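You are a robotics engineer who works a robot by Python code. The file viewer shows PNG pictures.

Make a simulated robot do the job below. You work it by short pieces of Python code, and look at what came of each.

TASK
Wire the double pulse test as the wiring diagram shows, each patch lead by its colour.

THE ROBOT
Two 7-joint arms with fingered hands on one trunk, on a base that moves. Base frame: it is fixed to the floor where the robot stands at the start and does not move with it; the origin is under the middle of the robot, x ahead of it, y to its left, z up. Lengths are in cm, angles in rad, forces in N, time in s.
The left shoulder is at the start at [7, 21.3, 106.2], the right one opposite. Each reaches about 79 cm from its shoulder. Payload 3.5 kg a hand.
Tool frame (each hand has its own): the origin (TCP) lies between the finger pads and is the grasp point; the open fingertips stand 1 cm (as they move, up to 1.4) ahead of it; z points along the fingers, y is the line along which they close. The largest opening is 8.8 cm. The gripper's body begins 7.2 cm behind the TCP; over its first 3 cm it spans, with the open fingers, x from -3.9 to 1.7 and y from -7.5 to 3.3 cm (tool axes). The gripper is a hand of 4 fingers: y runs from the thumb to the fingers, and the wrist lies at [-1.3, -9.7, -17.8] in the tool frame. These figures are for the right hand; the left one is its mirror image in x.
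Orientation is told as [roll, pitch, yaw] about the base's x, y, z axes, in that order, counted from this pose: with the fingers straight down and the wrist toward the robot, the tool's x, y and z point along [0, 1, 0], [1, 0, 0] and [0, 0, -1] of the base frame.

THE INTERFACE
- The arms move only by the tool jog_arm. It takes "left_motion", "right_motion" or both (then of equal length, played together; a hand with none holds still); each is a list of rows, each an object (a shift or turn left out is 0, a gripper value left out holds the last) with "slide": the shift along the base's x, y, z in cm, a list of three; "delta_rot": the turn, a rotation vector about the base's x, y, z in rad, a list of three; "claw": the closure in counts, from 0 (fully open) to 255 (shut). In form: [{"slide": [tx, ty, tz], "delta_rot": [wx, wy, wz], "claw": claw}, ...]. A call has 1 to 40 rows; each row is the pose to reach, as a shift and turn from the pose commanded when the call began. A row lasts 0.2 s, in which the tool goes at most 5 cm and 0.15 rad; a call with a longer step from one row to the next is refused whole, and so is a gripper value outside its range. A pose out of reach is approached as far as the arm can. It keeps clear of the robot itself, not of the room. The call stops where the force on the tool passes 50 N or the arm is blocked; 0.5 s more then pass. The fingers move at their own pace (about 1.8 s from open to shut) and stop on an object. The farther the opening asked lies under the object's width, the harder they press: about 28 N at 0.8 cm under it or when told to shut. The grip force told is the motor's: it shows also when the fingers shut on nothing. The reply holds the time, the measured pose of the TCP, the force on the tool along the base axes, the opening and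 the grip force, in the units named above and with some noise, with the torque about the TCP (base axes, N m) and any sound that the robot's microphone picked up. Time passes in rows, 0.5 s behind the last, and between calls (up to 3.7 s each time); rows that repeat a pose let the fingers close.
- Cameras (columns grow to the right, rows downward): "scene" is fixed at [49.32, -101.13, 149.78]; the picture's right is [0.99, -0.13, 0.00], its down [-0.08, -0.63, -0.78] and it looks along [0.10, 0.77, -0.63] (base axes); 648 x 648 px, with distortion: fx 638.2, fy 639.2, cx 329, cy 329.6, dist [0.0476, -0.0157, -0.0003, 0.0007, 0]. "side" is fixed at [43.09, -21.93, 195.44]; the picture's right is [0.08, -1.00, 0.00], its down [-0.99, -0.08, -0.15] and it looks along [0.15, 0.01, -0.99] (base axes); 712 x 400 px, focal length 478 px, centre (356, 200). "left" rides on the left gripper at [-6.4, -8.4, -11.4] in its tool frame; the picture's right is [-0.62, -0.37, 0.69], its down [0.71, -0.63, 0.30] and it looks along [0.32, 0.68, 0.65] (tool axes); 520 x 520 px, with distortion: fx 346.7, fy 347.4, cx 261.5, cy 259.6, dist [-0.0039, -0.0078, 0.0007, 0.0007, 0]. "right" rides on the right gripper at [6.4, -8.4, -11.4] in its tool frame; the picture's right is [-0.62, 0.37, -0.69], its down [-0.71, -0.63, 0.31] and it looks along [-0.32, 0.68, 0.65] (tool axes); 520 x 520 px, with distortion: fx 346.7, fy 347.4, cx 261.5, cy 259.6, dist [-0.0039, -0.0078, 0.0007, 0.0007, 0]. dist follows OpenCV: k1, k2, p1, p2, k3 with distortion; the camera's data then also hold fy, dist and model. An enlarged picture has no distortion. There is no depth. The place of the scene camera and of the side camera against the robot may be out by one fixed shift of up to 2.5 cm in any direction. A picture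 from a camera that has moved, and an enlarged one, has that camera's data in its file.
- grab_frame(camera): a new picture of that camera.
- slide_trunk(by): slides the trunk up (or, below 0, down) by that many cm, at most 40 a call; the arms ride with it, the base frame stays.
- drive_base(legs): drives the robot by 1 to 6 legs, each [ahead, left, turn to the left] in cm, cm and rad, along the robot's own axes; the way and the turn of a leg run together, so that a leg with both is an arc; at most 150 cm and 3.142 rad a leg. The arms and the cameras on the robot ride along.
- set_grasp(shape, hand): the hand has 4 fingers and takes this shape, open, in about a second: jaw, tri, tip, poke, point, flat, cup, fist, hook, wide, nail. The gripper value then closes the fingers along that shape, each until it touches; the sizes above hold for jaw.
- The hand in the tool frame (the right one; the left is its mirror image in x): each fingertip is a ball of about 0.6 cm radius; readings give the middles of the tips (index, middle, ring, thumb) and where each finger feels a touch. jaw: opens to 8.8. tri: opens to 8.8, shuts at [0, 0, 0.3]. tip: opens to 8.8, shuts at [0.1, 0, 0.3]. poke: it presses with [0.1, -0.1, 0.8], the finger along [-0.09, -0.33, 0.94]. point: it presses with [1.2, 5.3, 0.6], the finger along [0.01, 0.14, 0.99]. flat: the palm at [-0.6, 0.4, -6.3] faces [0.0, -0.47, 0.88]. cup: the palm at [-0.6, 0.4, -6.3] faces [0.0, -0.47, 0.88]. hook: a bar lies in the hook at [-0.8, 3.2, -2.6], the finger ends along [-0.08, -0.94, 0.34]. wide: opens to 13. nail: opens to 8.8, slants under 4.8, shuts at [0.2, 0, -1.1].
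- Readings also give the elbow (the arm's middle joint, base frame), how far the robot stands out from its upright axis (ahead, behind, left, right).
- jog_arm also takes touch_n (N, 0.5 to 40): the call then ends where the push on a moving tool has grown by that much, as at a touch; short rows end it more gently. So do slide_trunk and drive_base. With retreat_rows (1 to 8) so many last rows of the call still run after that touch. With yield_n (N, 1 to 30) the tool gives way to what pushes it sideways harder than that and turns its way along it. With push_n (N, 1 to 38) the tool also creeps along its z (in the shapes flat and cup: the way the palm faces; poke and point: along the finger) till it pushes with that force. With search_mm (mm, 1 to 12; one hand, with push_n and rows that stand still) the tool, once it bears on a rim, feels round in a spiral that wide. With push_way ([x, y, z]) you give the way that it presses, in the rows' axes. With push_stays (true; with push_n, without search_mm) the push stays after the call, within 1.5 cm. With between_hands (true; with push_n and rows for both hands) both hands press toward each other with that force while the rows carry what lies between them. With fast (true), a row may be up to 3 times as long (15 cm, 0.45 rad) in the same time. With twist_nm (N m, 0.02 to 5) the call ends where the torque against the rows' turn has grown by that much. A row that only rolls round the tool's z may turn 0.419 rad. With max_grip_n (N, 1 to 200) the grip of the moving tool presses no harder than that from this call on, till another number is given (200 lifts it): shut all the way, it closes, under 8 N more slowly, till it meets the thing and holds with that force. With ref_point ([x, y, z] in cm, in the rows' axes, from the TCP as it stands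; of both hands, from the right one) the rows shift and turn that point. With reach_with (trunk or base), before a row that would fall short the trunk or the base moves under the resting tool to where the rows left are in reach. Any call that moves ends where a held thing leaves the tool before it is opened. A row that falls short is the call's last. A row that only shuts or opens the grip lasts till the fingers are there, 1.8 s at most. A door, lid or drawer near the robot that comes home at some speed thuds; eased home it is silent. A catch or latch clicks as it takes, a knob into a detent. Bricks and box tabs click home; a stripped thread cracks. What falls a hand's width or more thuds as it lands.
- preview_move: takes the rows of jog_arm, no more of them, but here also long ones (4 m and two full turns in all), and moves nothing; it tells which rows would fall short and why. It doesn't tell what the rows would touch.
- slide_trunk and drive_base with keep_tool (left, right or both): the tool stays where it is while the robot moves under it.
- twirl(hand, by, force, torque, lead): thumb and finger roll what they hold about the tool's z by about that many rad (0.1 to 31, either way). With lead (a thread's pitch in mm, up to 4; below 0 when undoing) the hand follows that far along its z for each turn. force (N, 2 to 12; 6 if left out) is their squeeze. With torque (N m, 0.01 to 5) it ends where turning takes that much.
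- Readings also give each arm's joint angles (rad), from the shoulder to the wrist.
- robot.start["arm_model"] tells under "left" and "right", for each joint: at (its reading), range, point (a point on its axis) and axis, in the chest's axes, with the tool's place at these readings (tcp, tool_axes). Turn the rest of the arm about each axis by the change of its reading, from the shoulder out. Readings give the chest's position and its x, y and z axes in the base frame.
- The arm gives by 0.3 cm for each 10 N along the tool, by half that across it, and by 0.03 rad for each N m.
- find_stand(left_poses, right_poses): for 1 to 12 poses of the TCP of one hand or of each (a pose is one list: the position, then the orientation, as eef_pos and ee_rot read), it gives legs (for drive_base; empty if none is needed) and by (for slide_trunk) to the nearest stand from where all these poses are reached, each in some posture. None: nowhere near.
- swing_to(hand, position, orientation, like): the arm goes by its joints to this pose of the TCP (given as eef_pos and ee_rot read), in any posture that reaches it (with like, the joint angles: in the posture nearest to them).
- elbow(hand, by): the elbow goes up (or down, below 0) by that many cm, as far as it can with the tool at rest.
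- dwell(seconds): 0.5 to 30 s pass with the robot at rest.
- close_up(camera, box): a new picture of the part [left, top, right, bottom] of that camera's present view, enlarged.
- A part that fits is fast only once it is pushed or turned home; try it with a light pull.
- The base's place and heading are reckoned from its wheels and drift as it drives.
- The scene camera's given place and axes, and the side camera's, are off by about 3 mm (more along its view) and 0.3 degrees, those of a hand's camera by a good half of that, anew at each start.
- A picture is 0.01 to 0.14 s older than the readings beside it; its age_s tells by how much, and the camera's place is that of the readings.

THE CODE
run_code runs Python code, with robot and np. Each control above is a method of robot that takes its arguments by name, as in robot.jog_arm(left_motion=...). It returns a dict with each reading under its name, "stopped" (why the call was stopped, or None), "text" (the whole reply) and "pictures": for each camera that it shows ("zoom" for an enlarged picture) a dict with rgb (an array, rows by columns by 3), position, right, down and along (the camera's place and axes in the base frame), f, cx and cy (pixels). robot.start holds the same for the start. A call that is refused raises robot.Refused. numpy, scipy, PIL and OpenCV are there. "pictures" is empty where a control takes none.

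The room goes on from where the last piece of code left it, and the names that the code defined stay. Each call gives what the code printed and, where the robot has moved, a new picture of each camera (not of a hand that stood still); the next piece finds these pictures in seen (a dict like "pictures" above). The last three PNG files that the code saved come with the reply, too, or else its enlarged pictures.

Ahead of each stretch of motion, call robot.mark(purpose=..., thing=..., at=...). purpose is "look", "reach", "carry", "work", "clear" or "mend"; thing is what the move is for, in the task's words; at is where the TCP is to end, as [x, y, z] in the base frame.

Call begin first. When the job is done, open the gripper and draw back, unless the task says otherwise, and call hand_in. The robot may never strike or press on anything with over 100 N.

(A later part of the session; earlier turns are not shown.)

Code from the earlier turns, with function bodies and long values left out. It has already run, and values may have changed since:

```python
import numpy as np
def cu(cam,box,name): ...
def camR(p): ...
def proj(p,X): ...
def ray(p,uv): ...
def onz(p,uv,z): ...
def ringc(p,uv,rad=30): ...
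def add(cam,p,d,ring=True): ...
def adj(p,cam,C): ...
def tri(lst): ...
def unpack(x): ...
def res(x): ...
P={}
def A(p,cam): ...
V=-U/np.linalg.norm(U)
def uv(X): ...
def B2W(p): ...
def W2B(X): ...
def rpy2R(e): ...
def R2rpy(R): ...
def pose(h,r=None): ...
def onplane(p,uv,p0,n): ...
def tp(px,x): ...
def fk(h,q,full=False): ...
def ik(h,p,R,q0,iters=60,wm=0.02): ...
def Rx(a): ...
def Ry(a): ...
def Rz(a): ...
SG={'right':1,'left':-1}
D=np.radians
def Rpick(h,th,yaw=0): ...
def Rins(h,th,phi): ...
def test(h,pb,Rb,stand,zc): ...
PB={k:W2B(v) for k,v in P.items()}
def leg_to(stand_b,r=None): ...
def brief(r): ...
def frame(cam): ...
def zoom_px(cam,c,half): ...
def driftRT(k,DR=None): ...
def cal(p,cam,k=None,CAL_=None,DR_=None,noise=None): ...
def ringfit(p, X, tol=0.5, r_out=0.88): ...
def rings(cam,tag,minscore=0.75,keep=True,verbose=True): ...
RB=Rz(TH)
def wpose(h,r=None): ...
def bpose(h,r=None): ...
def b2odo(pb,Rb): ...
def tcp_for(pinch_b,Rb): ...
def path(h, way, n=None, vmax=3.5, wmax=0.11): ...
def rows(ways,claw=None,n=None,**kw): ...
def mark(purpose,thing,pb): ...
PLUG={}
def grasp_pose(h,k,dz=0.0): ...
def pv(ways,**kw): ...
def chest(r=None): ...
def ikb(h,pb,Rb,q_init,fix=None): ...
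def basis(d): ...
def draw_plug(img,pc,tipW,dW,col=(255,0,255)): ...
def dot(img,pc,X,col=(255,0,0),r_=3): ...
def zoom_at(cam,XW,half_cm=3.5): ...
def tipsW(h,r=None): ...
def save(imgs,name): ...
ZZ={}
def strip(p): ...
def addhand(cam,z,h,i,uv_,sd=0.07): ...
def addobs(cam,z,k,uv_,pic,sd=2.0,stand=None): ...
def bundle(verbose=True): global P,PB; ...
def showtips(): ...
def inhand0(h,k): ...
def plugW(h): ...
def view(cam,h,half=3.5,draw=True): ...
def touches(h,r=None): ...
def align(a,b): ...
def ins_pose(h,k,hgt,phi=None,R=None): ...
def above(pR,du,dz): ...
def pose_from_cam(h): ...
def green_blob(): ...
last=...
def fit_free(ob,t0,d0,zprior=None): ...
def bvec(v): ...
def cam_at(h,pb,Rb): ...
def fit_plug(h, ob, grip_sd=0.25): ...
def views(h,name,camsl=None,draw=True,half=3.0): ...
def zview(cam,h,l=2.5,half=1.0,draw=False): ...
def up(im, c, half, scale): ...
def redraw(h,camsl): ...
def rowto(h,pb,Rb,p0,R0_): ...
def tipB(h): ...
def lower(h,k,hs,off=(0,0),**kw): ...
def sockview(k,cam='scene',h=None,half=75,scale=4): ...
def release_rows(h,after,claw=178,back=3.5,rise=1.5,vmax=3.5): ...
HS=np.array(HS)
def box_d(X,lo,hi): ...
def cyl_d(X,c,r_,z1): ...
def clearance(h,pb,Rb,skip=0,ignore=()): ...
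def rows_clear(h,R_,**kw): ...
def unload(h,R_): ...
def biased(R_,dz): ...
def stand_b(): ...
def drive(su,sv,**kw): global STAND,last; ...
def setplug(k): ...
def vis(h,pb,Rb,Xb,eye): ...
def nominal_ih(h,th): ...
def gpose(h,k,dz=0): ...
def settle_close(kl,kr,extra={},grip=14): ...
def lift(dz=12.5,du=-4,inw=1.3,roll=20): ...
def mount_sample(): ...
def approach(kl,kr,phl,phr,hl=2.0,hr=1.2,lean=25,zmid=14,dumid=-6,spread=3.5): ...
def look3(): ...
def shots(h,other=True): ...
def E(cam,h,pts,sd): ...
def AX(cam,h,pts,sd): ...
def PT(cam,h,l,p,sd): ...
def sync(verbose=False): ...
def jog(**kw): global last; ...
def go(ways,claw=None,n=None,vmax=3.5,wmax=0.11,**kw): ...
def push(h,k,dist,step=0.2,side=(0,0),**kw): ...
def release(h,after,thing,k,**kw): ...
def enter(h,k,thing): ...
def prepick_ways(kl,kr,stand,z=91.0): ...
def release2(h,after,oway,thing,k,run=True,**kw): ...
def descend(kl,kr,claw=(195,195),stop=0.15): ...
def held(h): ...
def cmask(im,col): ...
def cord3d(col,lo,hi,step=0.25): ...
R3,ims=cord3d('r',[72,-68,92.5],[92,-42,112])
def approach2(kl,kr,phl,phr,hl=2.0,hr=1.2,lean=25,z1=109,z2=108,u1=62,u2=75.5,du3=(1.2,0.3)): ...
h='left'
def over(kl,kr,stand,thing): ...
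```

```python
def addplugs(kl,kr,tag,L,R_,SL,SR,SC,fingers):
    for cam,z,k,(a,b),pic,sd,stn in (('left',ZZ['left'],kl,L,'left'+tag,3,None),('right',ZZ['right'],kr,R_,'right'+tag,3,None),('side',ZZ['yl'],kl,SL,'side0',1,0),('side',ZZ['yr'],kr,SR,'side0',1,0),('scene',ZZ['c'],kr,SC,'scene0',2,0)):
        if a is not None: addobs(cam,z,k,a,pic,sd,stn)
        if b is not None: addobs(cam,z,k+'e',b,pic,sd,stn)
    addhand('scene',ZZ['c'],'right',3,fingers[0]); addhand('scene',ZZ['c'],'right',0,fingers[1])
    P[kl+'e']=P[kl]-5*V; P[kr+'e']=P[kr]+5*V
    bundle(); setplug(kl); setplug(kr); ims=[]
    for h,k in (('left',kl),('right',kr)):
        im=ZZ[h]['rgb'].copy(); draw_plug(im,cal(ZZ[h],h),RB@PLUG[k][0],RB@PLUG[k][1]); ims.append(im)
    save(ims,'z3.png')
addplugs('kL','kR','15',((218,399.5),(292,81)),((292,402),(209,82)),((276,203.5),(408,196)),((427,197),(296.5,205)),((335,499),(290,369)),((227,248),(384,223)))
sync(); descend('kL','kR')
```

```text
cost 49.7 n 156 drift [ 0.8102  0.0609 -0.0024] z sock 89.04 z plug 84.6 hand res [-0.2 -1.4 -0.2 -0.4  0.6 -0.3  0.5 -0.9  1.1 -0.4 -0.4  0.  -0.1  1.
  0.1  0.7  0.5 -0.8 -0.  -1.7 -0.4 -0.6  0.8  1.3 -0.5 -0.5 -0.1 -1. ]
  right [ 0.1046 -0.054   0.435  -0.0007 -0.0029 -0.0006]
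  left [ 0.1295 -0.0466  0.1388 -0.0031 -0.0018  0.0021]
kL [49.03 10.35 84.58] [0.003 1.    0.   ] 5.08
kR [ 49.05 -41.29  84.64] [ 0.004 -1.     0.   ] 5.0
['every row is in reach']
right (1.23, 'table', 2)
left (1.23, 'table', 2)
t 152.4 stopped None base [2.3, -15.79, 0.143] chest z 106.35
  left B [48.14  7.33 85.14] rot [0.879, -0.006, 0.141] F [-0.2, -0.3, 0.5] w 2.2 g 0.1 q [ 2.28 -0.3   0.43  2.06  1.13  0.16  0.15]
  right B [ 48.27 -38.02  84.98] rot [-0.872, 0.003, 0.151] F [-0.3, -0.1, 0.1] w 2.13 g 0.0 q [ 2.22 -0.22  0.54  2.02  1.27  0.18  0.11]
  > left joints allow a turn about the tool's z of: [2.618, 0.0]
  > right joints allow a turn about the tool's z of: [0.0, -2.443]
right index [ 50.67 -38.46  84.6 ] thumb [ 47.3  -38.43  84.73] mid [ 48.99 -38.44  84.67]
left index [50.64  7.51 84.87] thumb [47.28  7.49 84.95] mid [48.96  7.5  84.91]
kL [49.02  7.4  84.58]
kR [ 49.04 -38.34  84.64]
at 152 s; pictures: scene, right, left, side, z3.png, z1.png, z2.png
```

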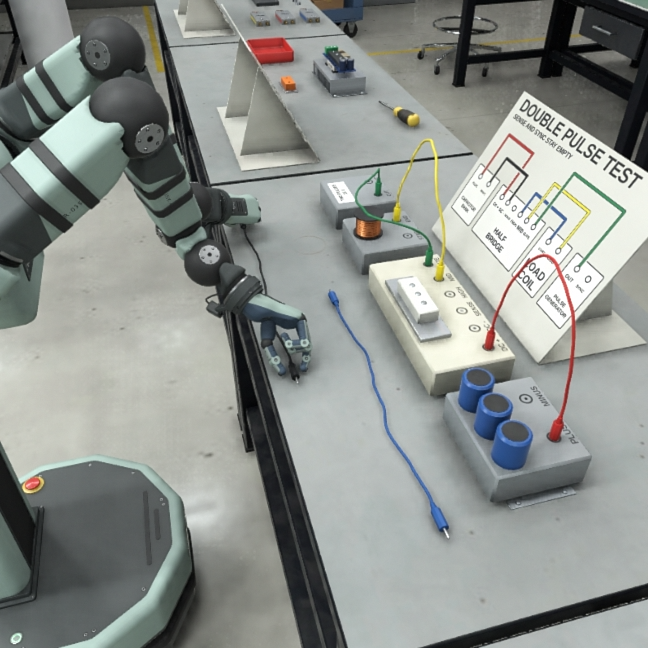

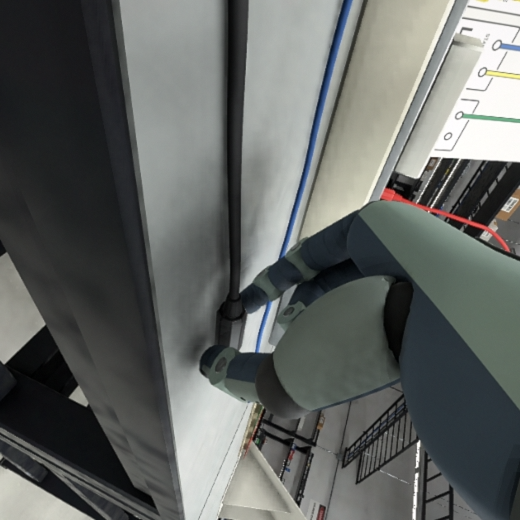

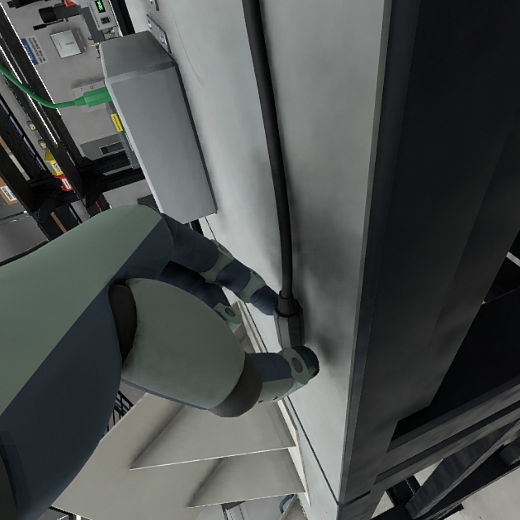

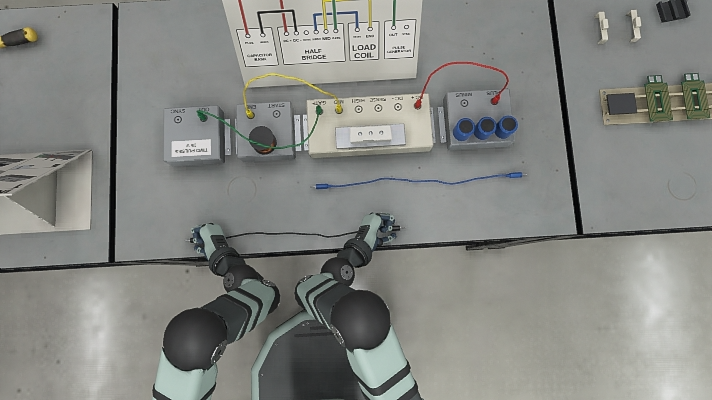

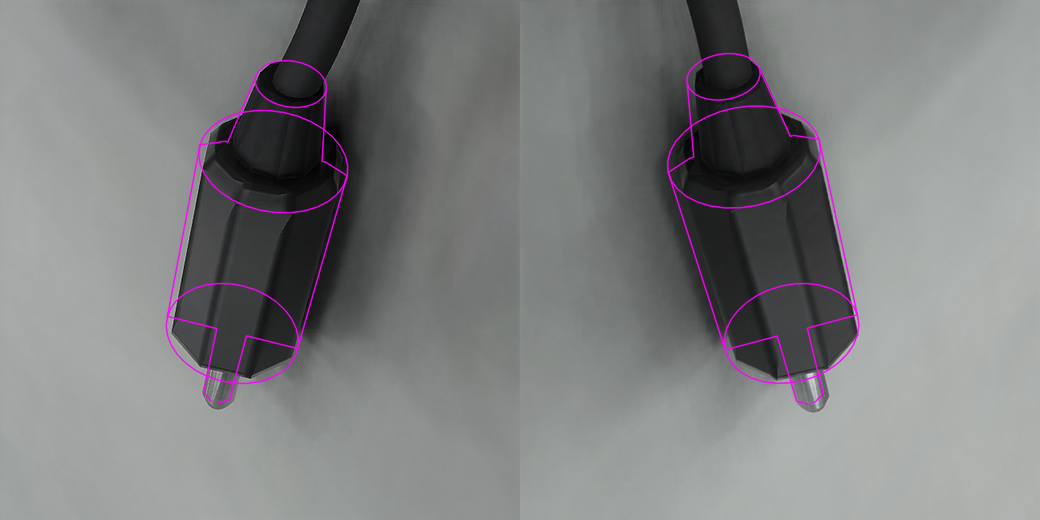

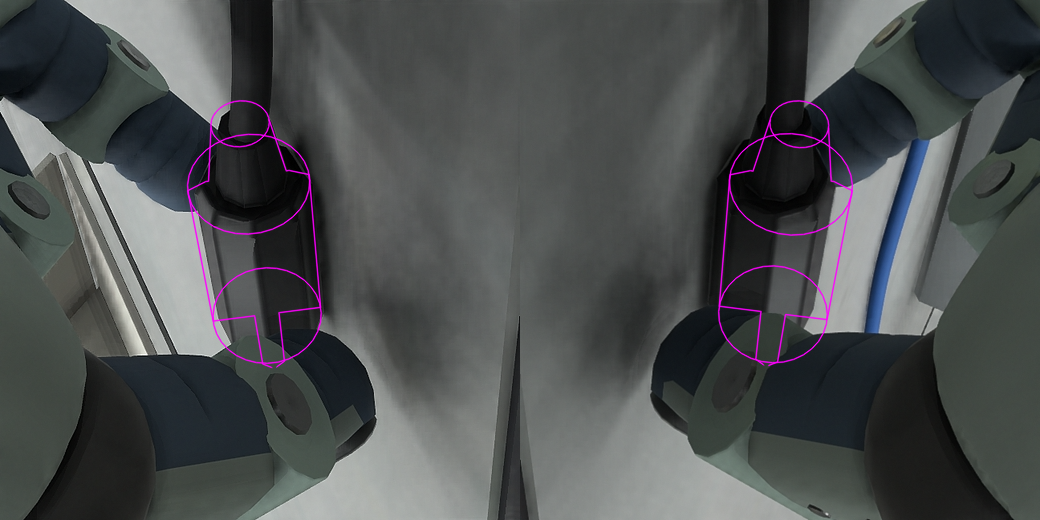

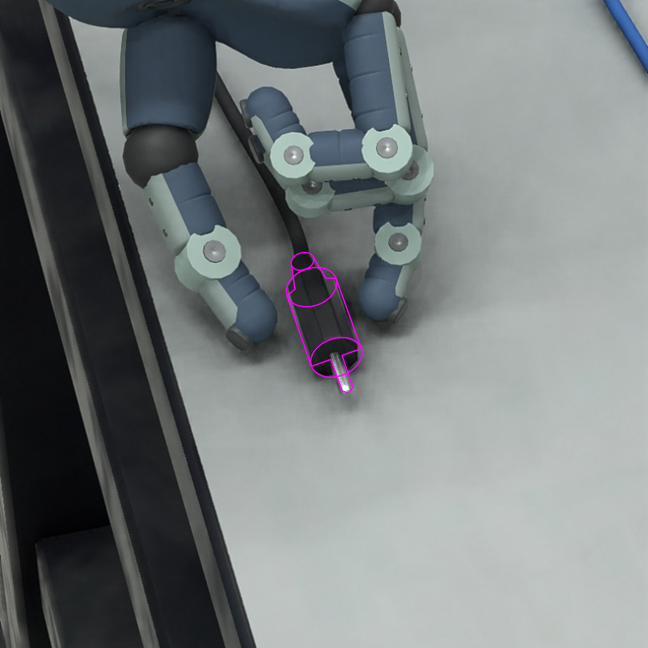

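```python
import inspect
settle_close('kL','kR',{'right':[0,0,-0.08]})
print(held('left'),held('right'))
```

```text
left [ 0.05 -0.09 -0.18]
right [ 0.02  0.08 -0.02]
t 155.1 stopped None base [2.3, -15.79, 0.143] chest z 106.38
  left B [48.19  7.39 85.04] rot [0.879, -0.006, 0.141] F [0.6, -0.2, -0.6] w 0.94 g 13.7 q [ 2.26 -0.29  0.44  2.05  1.16  0.17  0.15]
  right B [ 48.33 -37.86  85.1 ] rot [-0.872, 0.001, 0.151] F [-0.8, -0.1, 2.2] w 0.69 g 14.1 q [ 2.18 -0.15  0.61  2.    1.37  0.22  0.08]
  > left_mean force: [-0.04, -0.23, 0.09]
  > left_touch: [[-0.07, 0.6, 0.3], -, -, [0.0, -0.55, 0.19]]
  > right_mean force: [0.03, -0.58, 0.75]
  > right_touch: [[0.14, 0.44, 0.34], -, -, [-0.05, -0.78, 0.17]]
  > left joints allow a turn about the tool's z of: [2.618, 0.0]
  > right joints allow a turn about the tool's z of: [0.0, -2.443]
right index [ 49.98 -38.18  84.78] thumb [ 48.   -38.31  85.16] mid [ 48.99 -38.24  84.97]
left index [50.01  7.36 84.86] thumb [48.08  7.3  84.89] mid [49.05  7.33 84.87]
left [-0.03, 0.95, 0.26] [-0.04, -0.98, 0.18] [ 1.68 -0.04  2.73]
right [0.26, 0.87, 0.35] [-0.11, -1.11, 0.2] [-1.62 -0.07  2.83]
True True
at 155 s; pictures: scene, right, left, side, z1.png, z2.png, z3.png
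```

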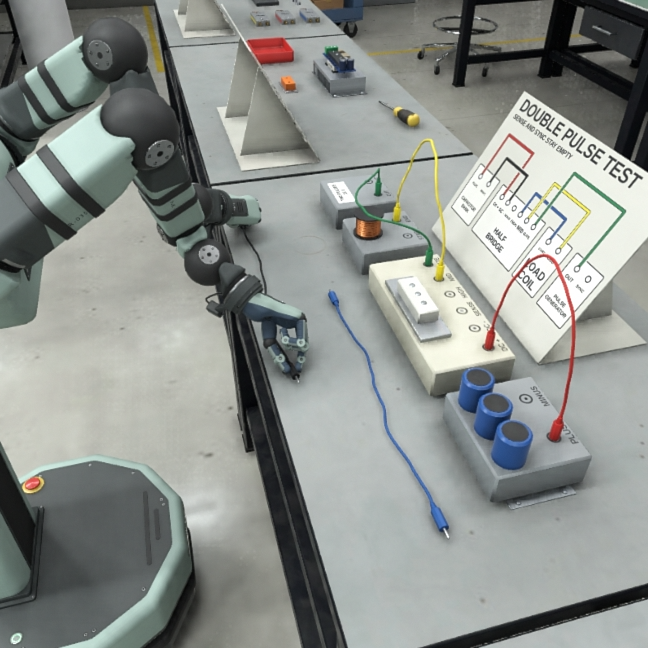

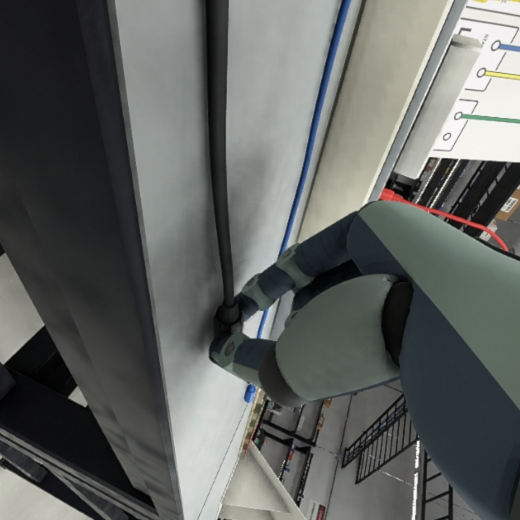

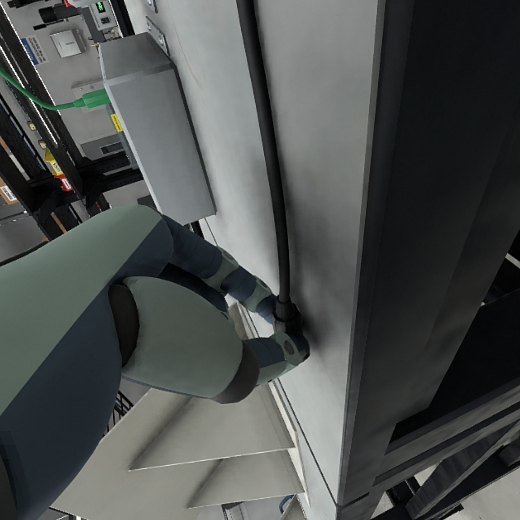

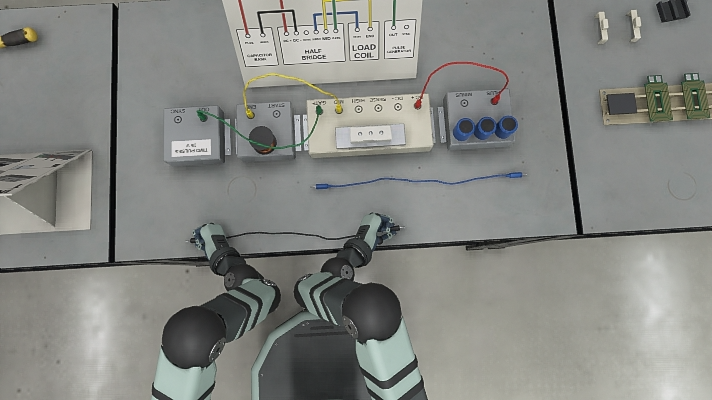

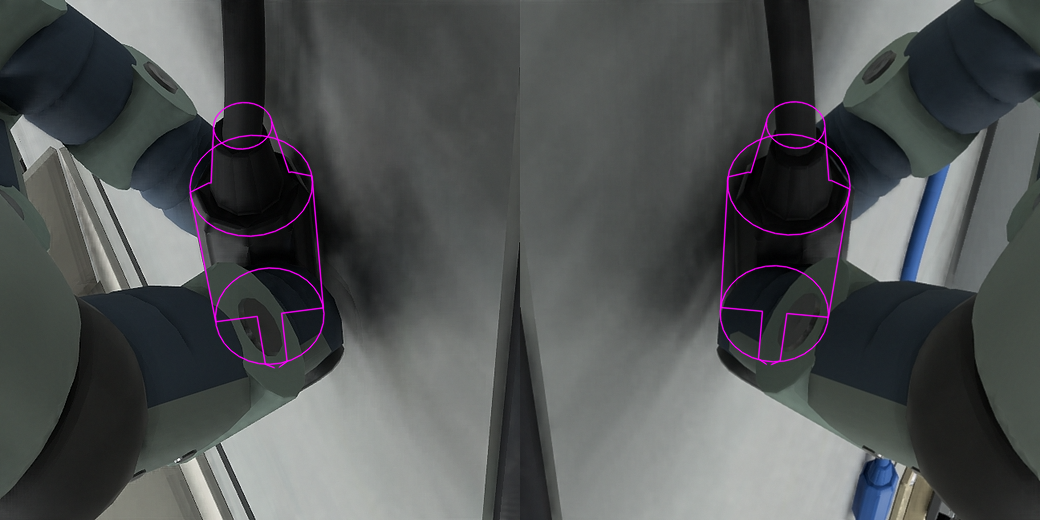

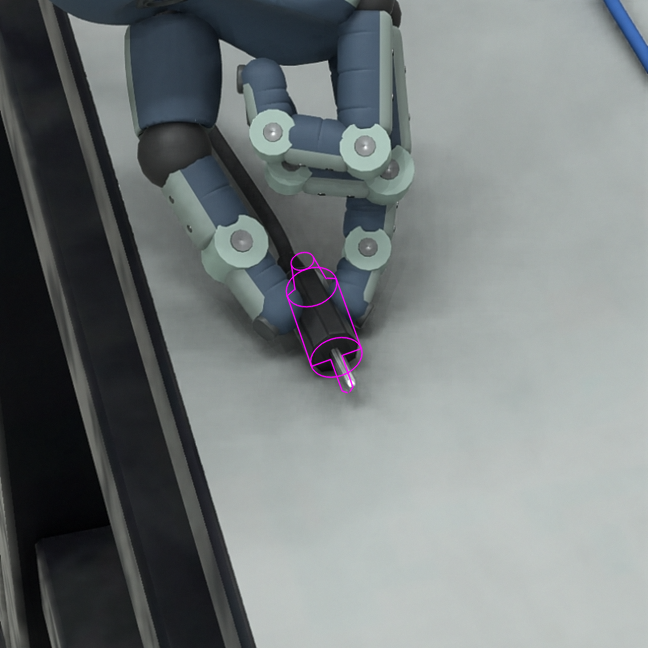

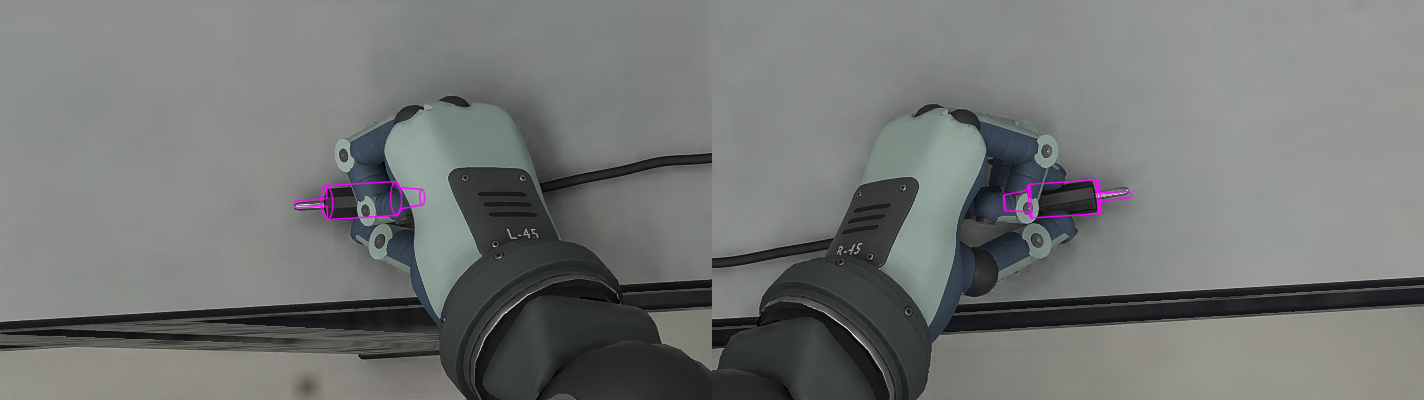

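```python
mark('carry','black patch lead',PB['MINUS']+[0,0,2]); lift(dz=14,du=0,inw=1.3,roll=22); print(held('left'),held('right'))
```

```text
9 ['every row is in reach']
t 157.4 stopped None base [2.3, -15.79, 0.143] chest z 106.34
  left B [48.15  5.86 99.06] rot [0.49, -0.002, 0.143] F [0.0, -0.1, -1.0] w 0.96 g 14.1 q [ 2.74  0.2   0.63  2.11  1.02 -0.07 -0.2 ]
  right B [ 48.35 -36.48  99.12] rot [-0.485, -0.004, 0.145] F [0.2, 0.5, -0.3] w 0.69 g 13.9 q [ 2.7   0.21  0.7   2.09  1.09 -0.07 -0.2 ]
  > left_touch: [[-0.07, 0.64, 0.3], -, -, [0.04, -0.58, 0.24]]
  > right_touch: [[0.33, 0.44, 0.36], -, -, [0.21, -0.67, 0.16]]
  > left joints allow a turn about the tool's z of: [2.967, -1.047]
  > right joints allow a turn about the tool's z of: [0.873, -2.967]
right [0.26, 0.87, 0.35] [0.23, -1.11, 0.23]
left [-0.03, 0.95, 0.26] [-0.04, -0.95, 0.15]
True True
at 158 s; pictures: scene, right, left, side, z1.png, z2.png, z3.png
```

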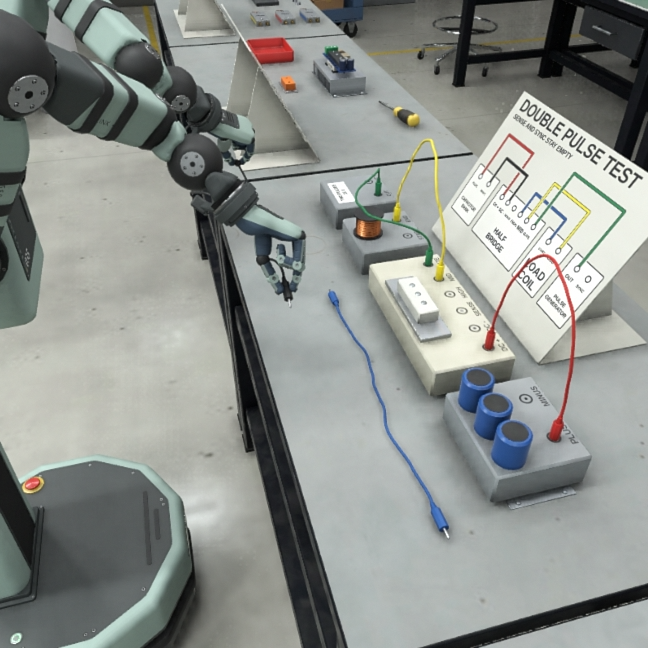

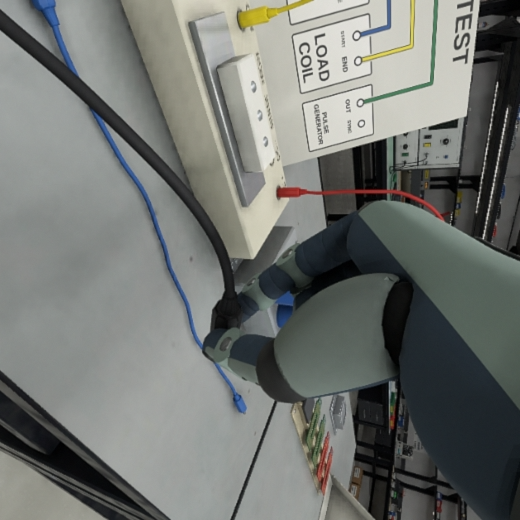

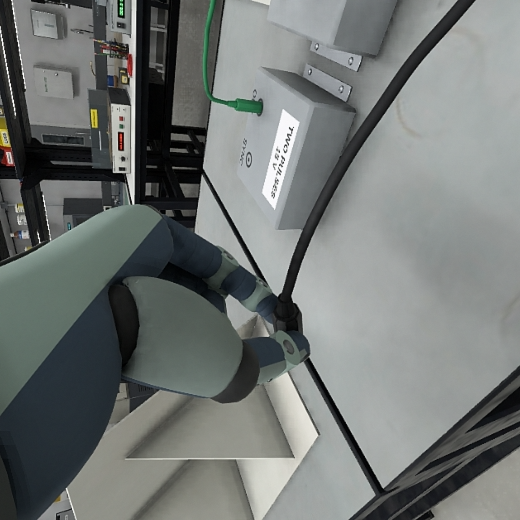

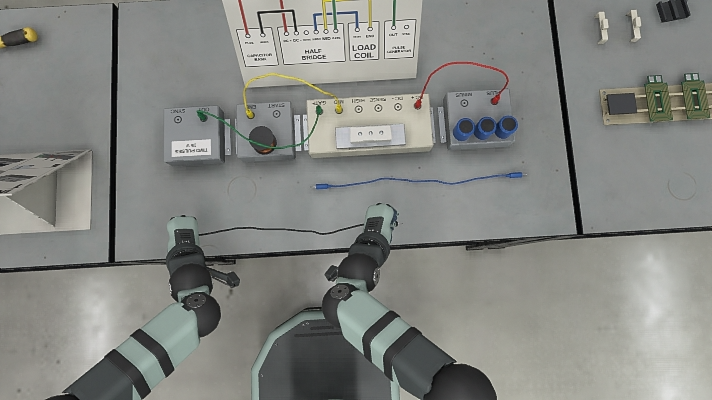

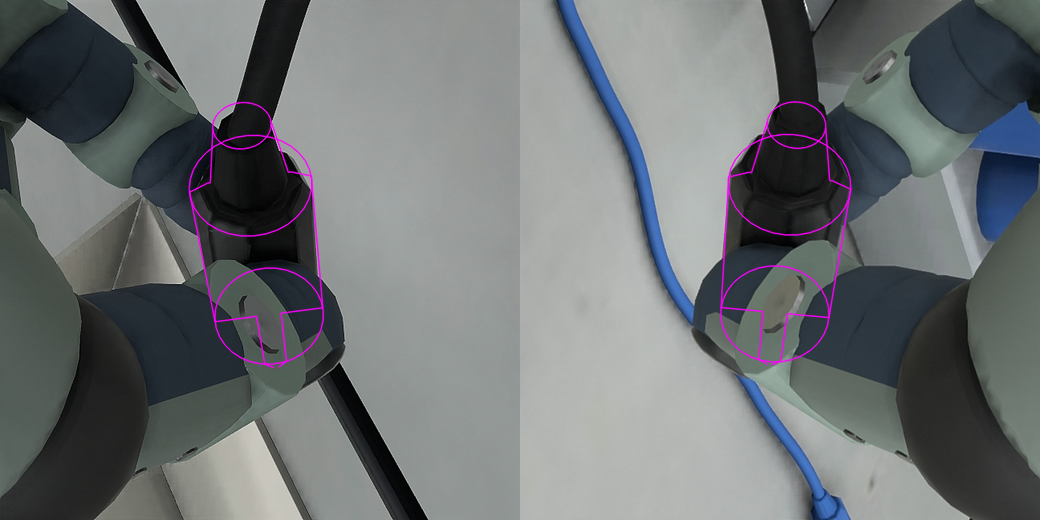

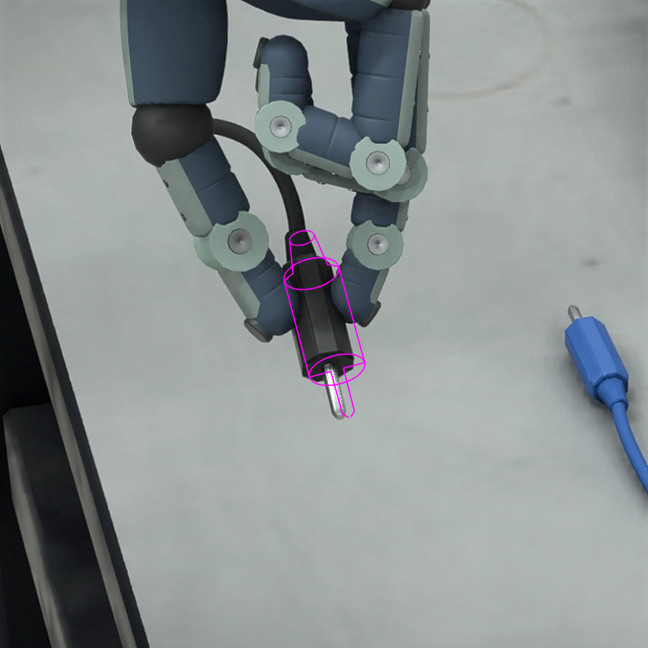

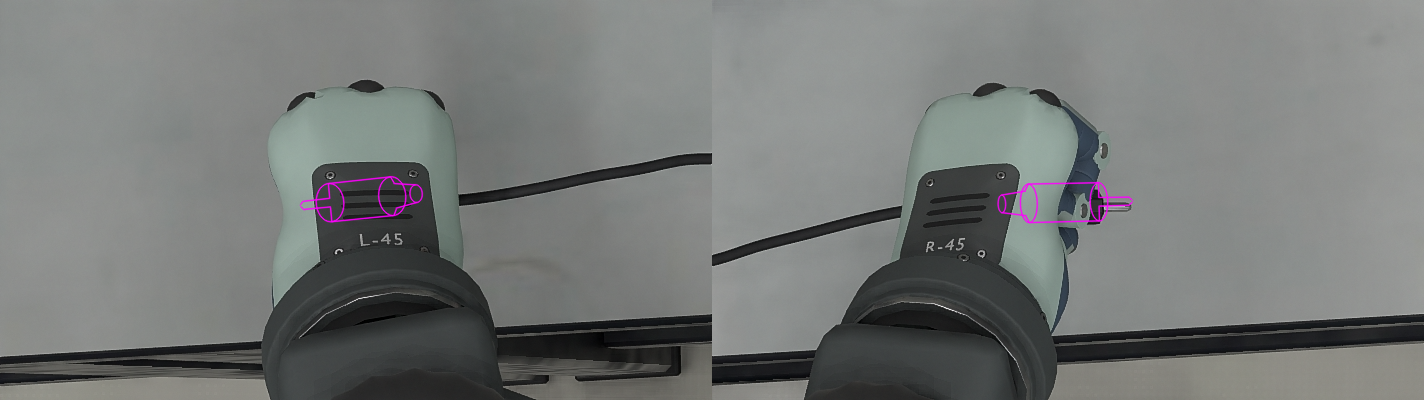

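```python
mark('carry','black patch lead',PB['MINUS']+[0,0,2]); drive(11.5,-49); sync(); rings('left','16'); rings('right','16'); bundle(); look3(); print(held('left'),held('right'))
```

```text
leg [ 10.67 -32.98   0.  ]
t 160.8 stopped None base [17.59, -46.85, 0.144] chest z 106.3
  left B [ 58.97 -27.14  98.85] rot [0.49, -0.002, 0.142] F [-0.6, 0.3, -0.3] w 0.96 g 14.8 q [ 2.74  0.2   0.63  2.12  1.02 -0.07 -0.2 ]
  right B [ 59.13 -69.8   99.03] rot [-0.485, -0.004, 0.144] F [0.3, 0.2, -1.2] w 0.71 g 14.0 q [ 2.7   0.21  0.7   2.09  1.09 -0.07 -0.2 ]
  > left_touch: [[-0.14, 0.56, 0.29], -, -, [-0.31, -0.61, 0.23]]
  > right_touch: [[0.15, 0.52, 0.32], -, -, [0.25, -0.66, 0.15]]
stand (array([ 11.53726461, -48.94236341]), np.float64(7.247186214845436e-05))
left HIGH [0.06 0.2 ] 0.93; SENSE [0.06 0.22] 0.94
right 
cost 50.3 n 158 drift [ 0.6189 -0.216  -0.0024] z sock 89.04 z plug 84.6 hand res [-0.2 -1.4 -0.2 -0.4  0.6 -0.3  0.6 -0.9  1.2 -0.4 -0.3  0.1 -0.1  1.
  0.1  0.6  0.5 -0.8 -0.  -1.7 -0.4 -0.6  0.8  1.3 -0.4 -0.5 -0.1 -1. ]
  right [ 0.1036 -0.0543  0.4359 -0.0007 -0.0029 -0.0006]
  left [ 0.127  -0.0446  0.1357 -0.0031 -0.0017  0.0022]
right [0.2, 0.78, 0.29] [0.17, -1.0, 0.18]
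left [-0.03, 0.95, 0.26] [-0.25, -0.89, 0.22]
True True
at 161 s; pictures: scene, right, left, side, z1.png, z2.png, z3.png
```

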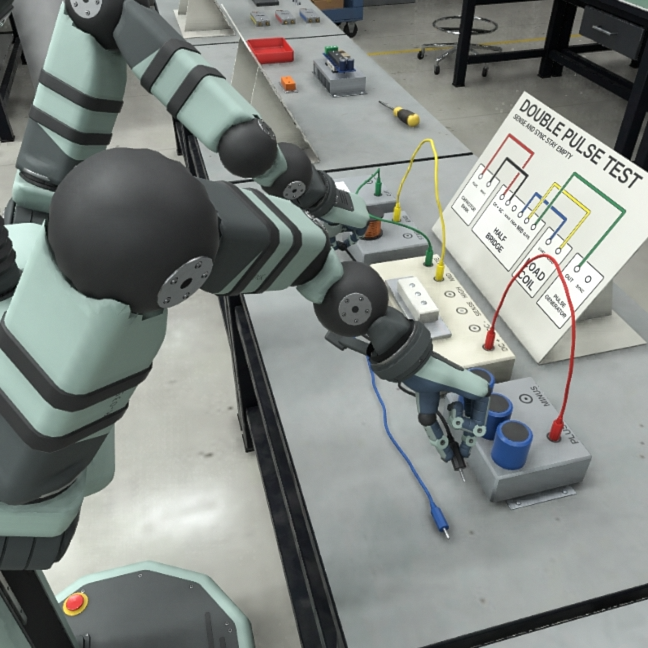

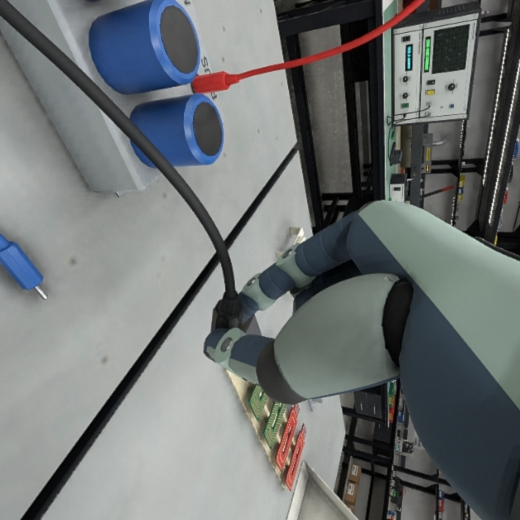

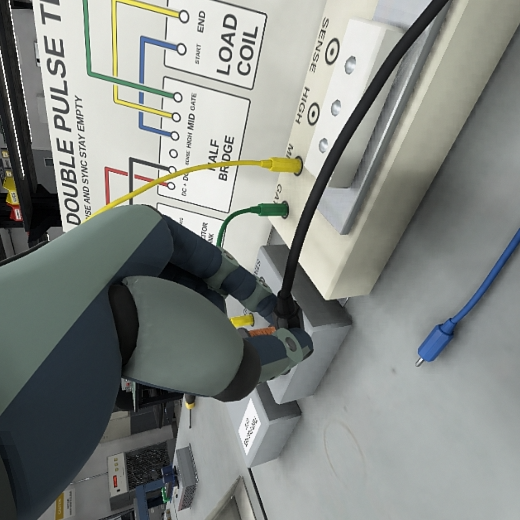

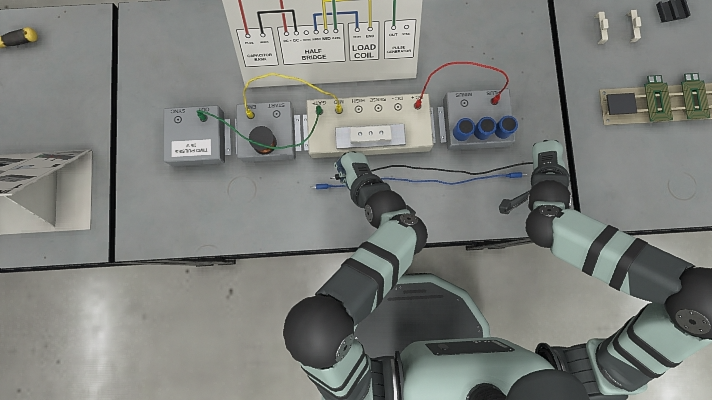

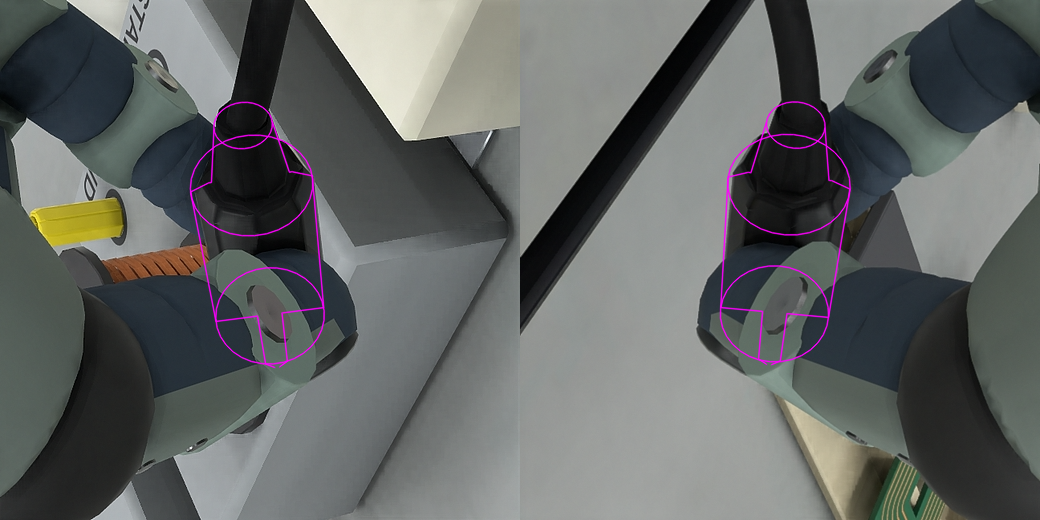

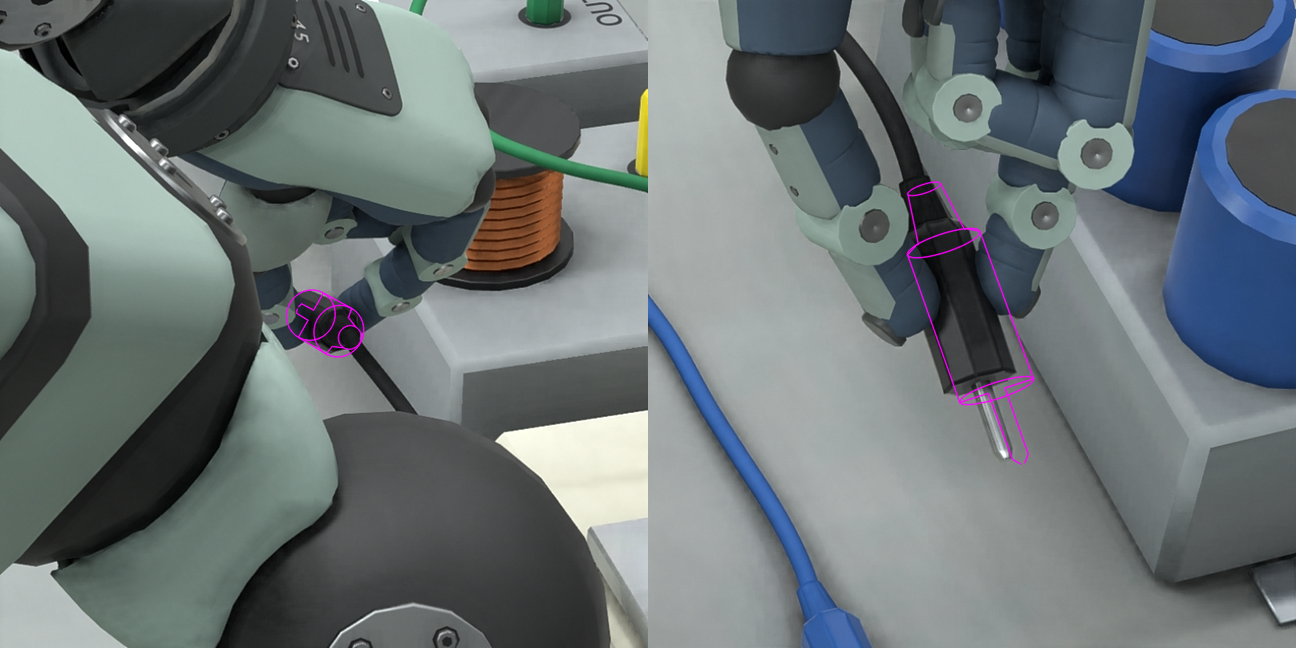

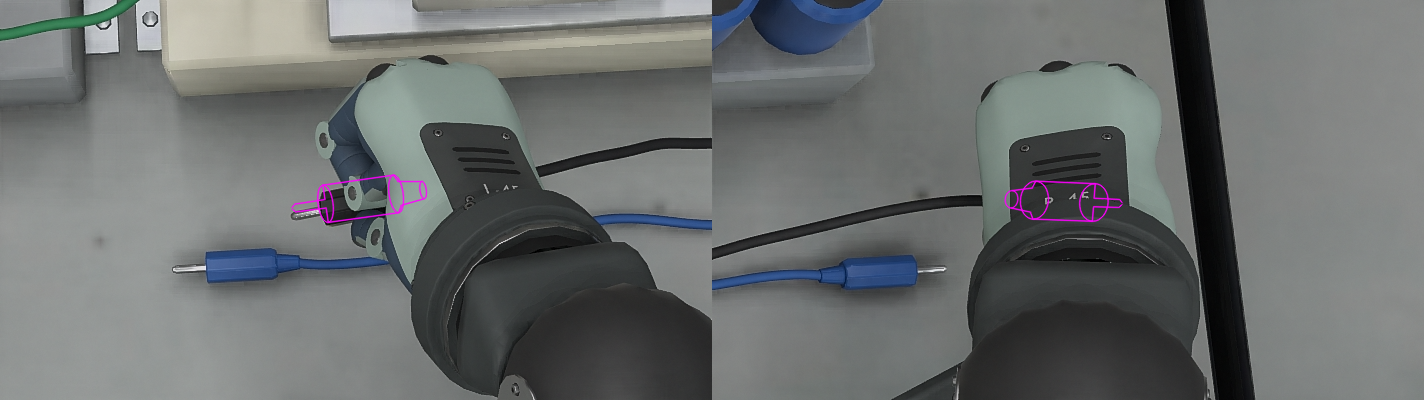

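```python
print(SG); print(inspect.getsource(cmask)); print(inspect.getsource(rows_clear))
RED,ims=cord3d('red',(70,-70,92),(88,-42,114)) if True else None
print(len(RED))
for v in np.arange(-68,-42,1.5):
    s=RED[(RED[:,1]>=v)&(RED[:,1]<v+1.5)]
    if len(s): print(round(v,1),len(s),np.round(s.min(0),1),np.round(s.max(0),1))
save(ims,'z1.png')
```

```text
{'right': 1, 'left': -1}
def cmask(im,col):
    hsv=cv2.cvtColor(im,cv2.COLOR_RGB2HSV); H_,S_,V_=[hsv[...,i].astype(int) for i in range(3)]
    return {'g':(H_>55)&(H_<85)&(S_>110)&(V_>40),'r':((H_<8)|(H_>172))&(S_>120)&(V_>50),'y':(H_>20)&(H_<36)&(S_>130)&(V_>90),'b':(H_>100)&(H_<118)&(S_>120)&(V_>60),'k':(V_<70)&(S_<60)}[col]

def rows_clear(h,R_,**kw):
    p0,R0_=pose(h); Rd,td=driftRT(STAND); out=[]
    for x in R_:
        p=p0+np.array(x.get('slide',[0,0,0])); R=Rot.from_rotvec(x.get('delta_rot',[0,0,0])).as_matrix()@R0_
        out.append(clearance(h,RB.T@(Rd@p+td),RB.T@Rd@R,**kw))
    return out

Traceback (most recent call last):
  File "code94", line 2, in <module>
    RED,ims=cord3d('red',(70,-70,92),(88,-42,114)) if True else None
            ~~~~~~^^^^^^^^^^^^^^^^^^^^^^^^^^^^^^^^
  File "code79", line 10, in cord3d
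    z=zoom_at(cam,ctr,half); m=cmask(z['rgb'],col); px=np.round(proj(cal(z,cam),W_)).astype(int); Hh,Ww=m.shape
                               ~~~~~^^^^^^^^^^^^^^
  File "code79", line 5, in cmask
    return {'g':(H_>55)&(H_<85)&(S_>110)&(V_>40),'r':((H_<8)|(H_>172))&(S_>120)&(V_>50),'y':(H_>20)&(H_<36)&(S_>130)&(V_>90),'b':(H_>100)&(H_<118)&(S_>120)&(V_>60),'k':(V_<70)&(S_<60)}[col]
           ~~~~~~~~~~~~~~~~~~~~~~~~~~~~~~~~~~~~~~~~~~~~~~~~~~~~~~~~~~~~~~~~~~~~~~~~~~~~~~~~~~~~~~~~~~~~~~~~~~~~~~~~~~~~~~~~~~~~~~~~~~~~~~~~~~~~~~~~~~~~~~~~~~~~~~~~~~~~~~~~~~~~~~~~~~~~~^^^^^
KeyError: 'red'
at 161 s; pictures: 842_zoom.png
```

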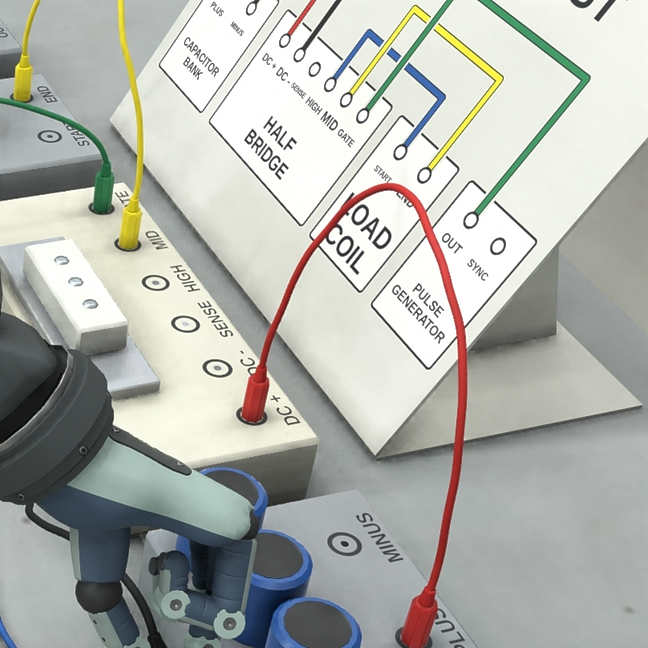

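```python
RED,ims=cord3d('r',(72,-70,92),(86,-42,114))
YEL,ims2=cord3d('y',(72,-31,92),(86,-3,114))
for nm,C_ in (('red',RED),('yel',YEL)):
    print(nm,len(C_))
    for v in np.arange(np.floor(C_[:,1].min()),C_[:,1].max(),1.5):
        s=C_[(C_[:,1]>=v)&(C_[:,1]<v+1.5)]
        if len(s): print(round(v,1),len(s),np.round(s.min(0),1),np.round(s.max(0),1))
def cord_clear(h,pb,Rb,C_):
    X=pb+(HS[:,:3]*[SG[h],1,1])@Rb.T; d=np.linalg.norm(X[:,None]-C_[None],axis=2)-HS[:,3:4]
    i,j=np.unravel_index(d.argmin(),d.shape); return round(float(d.min()),2),int(i),np.round(C_[j],1)
print(np.round(HS,1))
for ph in (30,45,60,75,90,105):
    a=ins_pose('right','MINUS',-1.3,ph); b=ins_pose('left','DCm',-1.3,ph)
    print(ph,'R',clearance('right',*a,skip=2),cord_clear('right',*a,RED),'L',clearance('left',*b,skip=2),cord_clear('left',*b,RED),cord_clear('left',*b,YEL))
```

```text
red 1689
-64.0 114 [ 76.2 -64.   92. ] [ 77.2 -62.8 102.5]
-62.5 45 [ 76.5 -62.5 102.2] [ 77.2 -61.2 105.8]
-61.0 79 [ 76.  -61.  104.2] [ 78.2 -59.8 108.8]
-59.5 241 [ 72.  -59.5 103. ] [ 79.5 -58.2 113.8]
-58.0 336 [ 74.5 -58.  101. ] [ 81.  -56.8 112.5]
-56.5 343 [ 75.8 -56.5  98.2] [ 82.8 -55.2 111.2]
-55.0 245 [ 76.8 -55.   93. ] [ 85.  -53.8 110.2]
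-53.5 91 [ 77.5 -53.5  92. ] [ 85.5 -52.2 109.5]
-52.0 17 [ 78.2 -52.  107.8] [ 78.8 -50.8 108.5]
-50.5 17 [ 78.8 -50.5 106.5] [ 79.  -49.2 107.8]
-49.0 19 [ 78.5 -49.  104.5] [ 79.  -47.8 106.5]
-47.5 44 [ 77.5 -47.5  98.5] [ 78.8 -46.2 104.8]
-46.0 98 [ 76.2 -46.   92. ] [ 77.8 -45.2 100. ]
yel 1927
-28.0 120 [ 75.2 -27.8  92. ] [ 77.5 -26.8 103.2]
-26.5 200 [ 72.  -26.5  97.2] [ 77.8 -25.2 113. ]
-25.0 192 [ 72.5 -25.   96.8] [ 78.2 -23.8 112.5]
-23.5 98 [ 73.5 -23.5 103.2] [ 77.  -22.2 112. ]
-22.0 111 [ 74.8 -22.  104.8] [ 77.2 -20.8 111.5]
-20.5 137 [ 75.8 -20.5 105.8] [ 78.  -19.2 110.8]
-19.0 134 [ 76.5 -19.  105. ] [ 78.8 -17.8 110. ]
-17.5 140 [ 77.2 -17.5 104.2] [ 79.5 -16.2 109.2]
-16.0 135 [ 78.  -16.  103.5] [ 80.2 -14.8 108.5]
-14.5 91 [ 76.2 -14.5 101.8] [ 81.  -13.2 112. ]
-13.0 118 [ 76.  -13.   98.8] [ 82.  -11.8 111.8]
-11.5 142 [ 73.5 -11.5  95.5] [ 83.2 -10.2 112.2]
-10.0 107 [ 78.2 -10.   92. ] [ 84.8  -8.8 105. ]
-8.5 128 [76.  -8.5 92. ] [ 84.8  -7.2 102.5]
-7.0 74 [76.2 -7.  92. ] [77.5 -6.5 97. ]
[[  0.    1.2   0.2   0.6]
 [  0.   -1.2   0.2   0.6]
 [  0.1   1.8  -1.4   0.7]
 [  0.5   2.5  -3.4   0.7]
 [  0.9   2.4  -5.2   0.7]
 [  1.3   2.4  -7.    0.9]
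 [  0.   -2.   -1.5   0.7]
 [  0.5  -2.8  -4.2   0.9]
 [  0.9  -2.9  -6.    1.2]
 [  1.   -2.8  -7.5   1.4]
 [ -1.1   2.5  -3.1   0.7]
 [ -1.    0.2  -3.2   0.7]
 [ -2.7   1.9  -3.3   0.7]
 [ -2.5  -0.3  -3.4   0.7]
 [ -2.6   2.1  -5.2   0.7]
 [ -2.5   2.3  -7.1   0.9]
 [ -0.4   2.6  -7.1   0.9]
 [ -2.2   0.   -8.3   1.3]
 [ -2.2  -2.5  -9.6   1.6]
 [  1.    0.   -8.5   1.5]
 [ -1.3  -5.8 -12.5   3.7]
 [ -1.3  -9.7 -17.8   4. ]
 [  6.8  -9.2 -12.2   2. ]
 [  3.8  -8.  -12.5   1. ]]
30 R (0.57, 'caps', 13) (2.28, 5, array([ 76.8, -63.2,  97.8])) L (0.42, 'module', 13) (2.97, 1, array([ 77. , -45.2,  92. ])) (8.27, 15, array([ 76.5, -27.8,  93. ]))
45 R (0.81, 'caps', 7) (1.22, 16, array([ 77. , -63.2,  96.2])) L (1.08, 'module', 13) (3.25, 1, array([ 77. , -45.2,  92. ])) (6.66, 15, array([ 76.5, -27.8,  93. ]))
60 R (0.18, 'PLUS', 14) (-0.24, 16, array([ 77. , -63.2,  96.2])) L (1.98, 'module', 13) (3.56, 1, array([ 77. , -45.2,  92. ])) (5.59, 15, array([ 76.8, -27.8,  93.2]))
75 R (-0.1, 'PLUS', 14) (-0.24, 15, array([ 77.2, -63.5,  94.8])) L (1.99, 'bridge', 12) (3.87, 1, array([ 77. , -45.2,  92. ])) (5.4, 15, array([ 76.8, -27.8,  93.2]))
90 R (1.01, 'PLUS', 13) (-0.5, 17, array([ 77. , -63.5,  96. ])) L (1.99, 'bridge', 12) (4.1, 0, array([ 77.2, -45.2,  92. ])) (3.28, 20, array([ 76. , -26.8, 101. ]))
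105 R (1.28, 'PLUS', 13) (0.37, 18, array([ 76.8, -63.5,  97. ])) L (1.99, 'bridge', 12) (3.79, 0, array([ 77.2, -45.2,  92. ])) (0.07, 21, array([ 75. , -26.5, 104.2]))
at 161 s; pictures: 846_zoom.png, 848_zoom.png, 850_zoom.png
```

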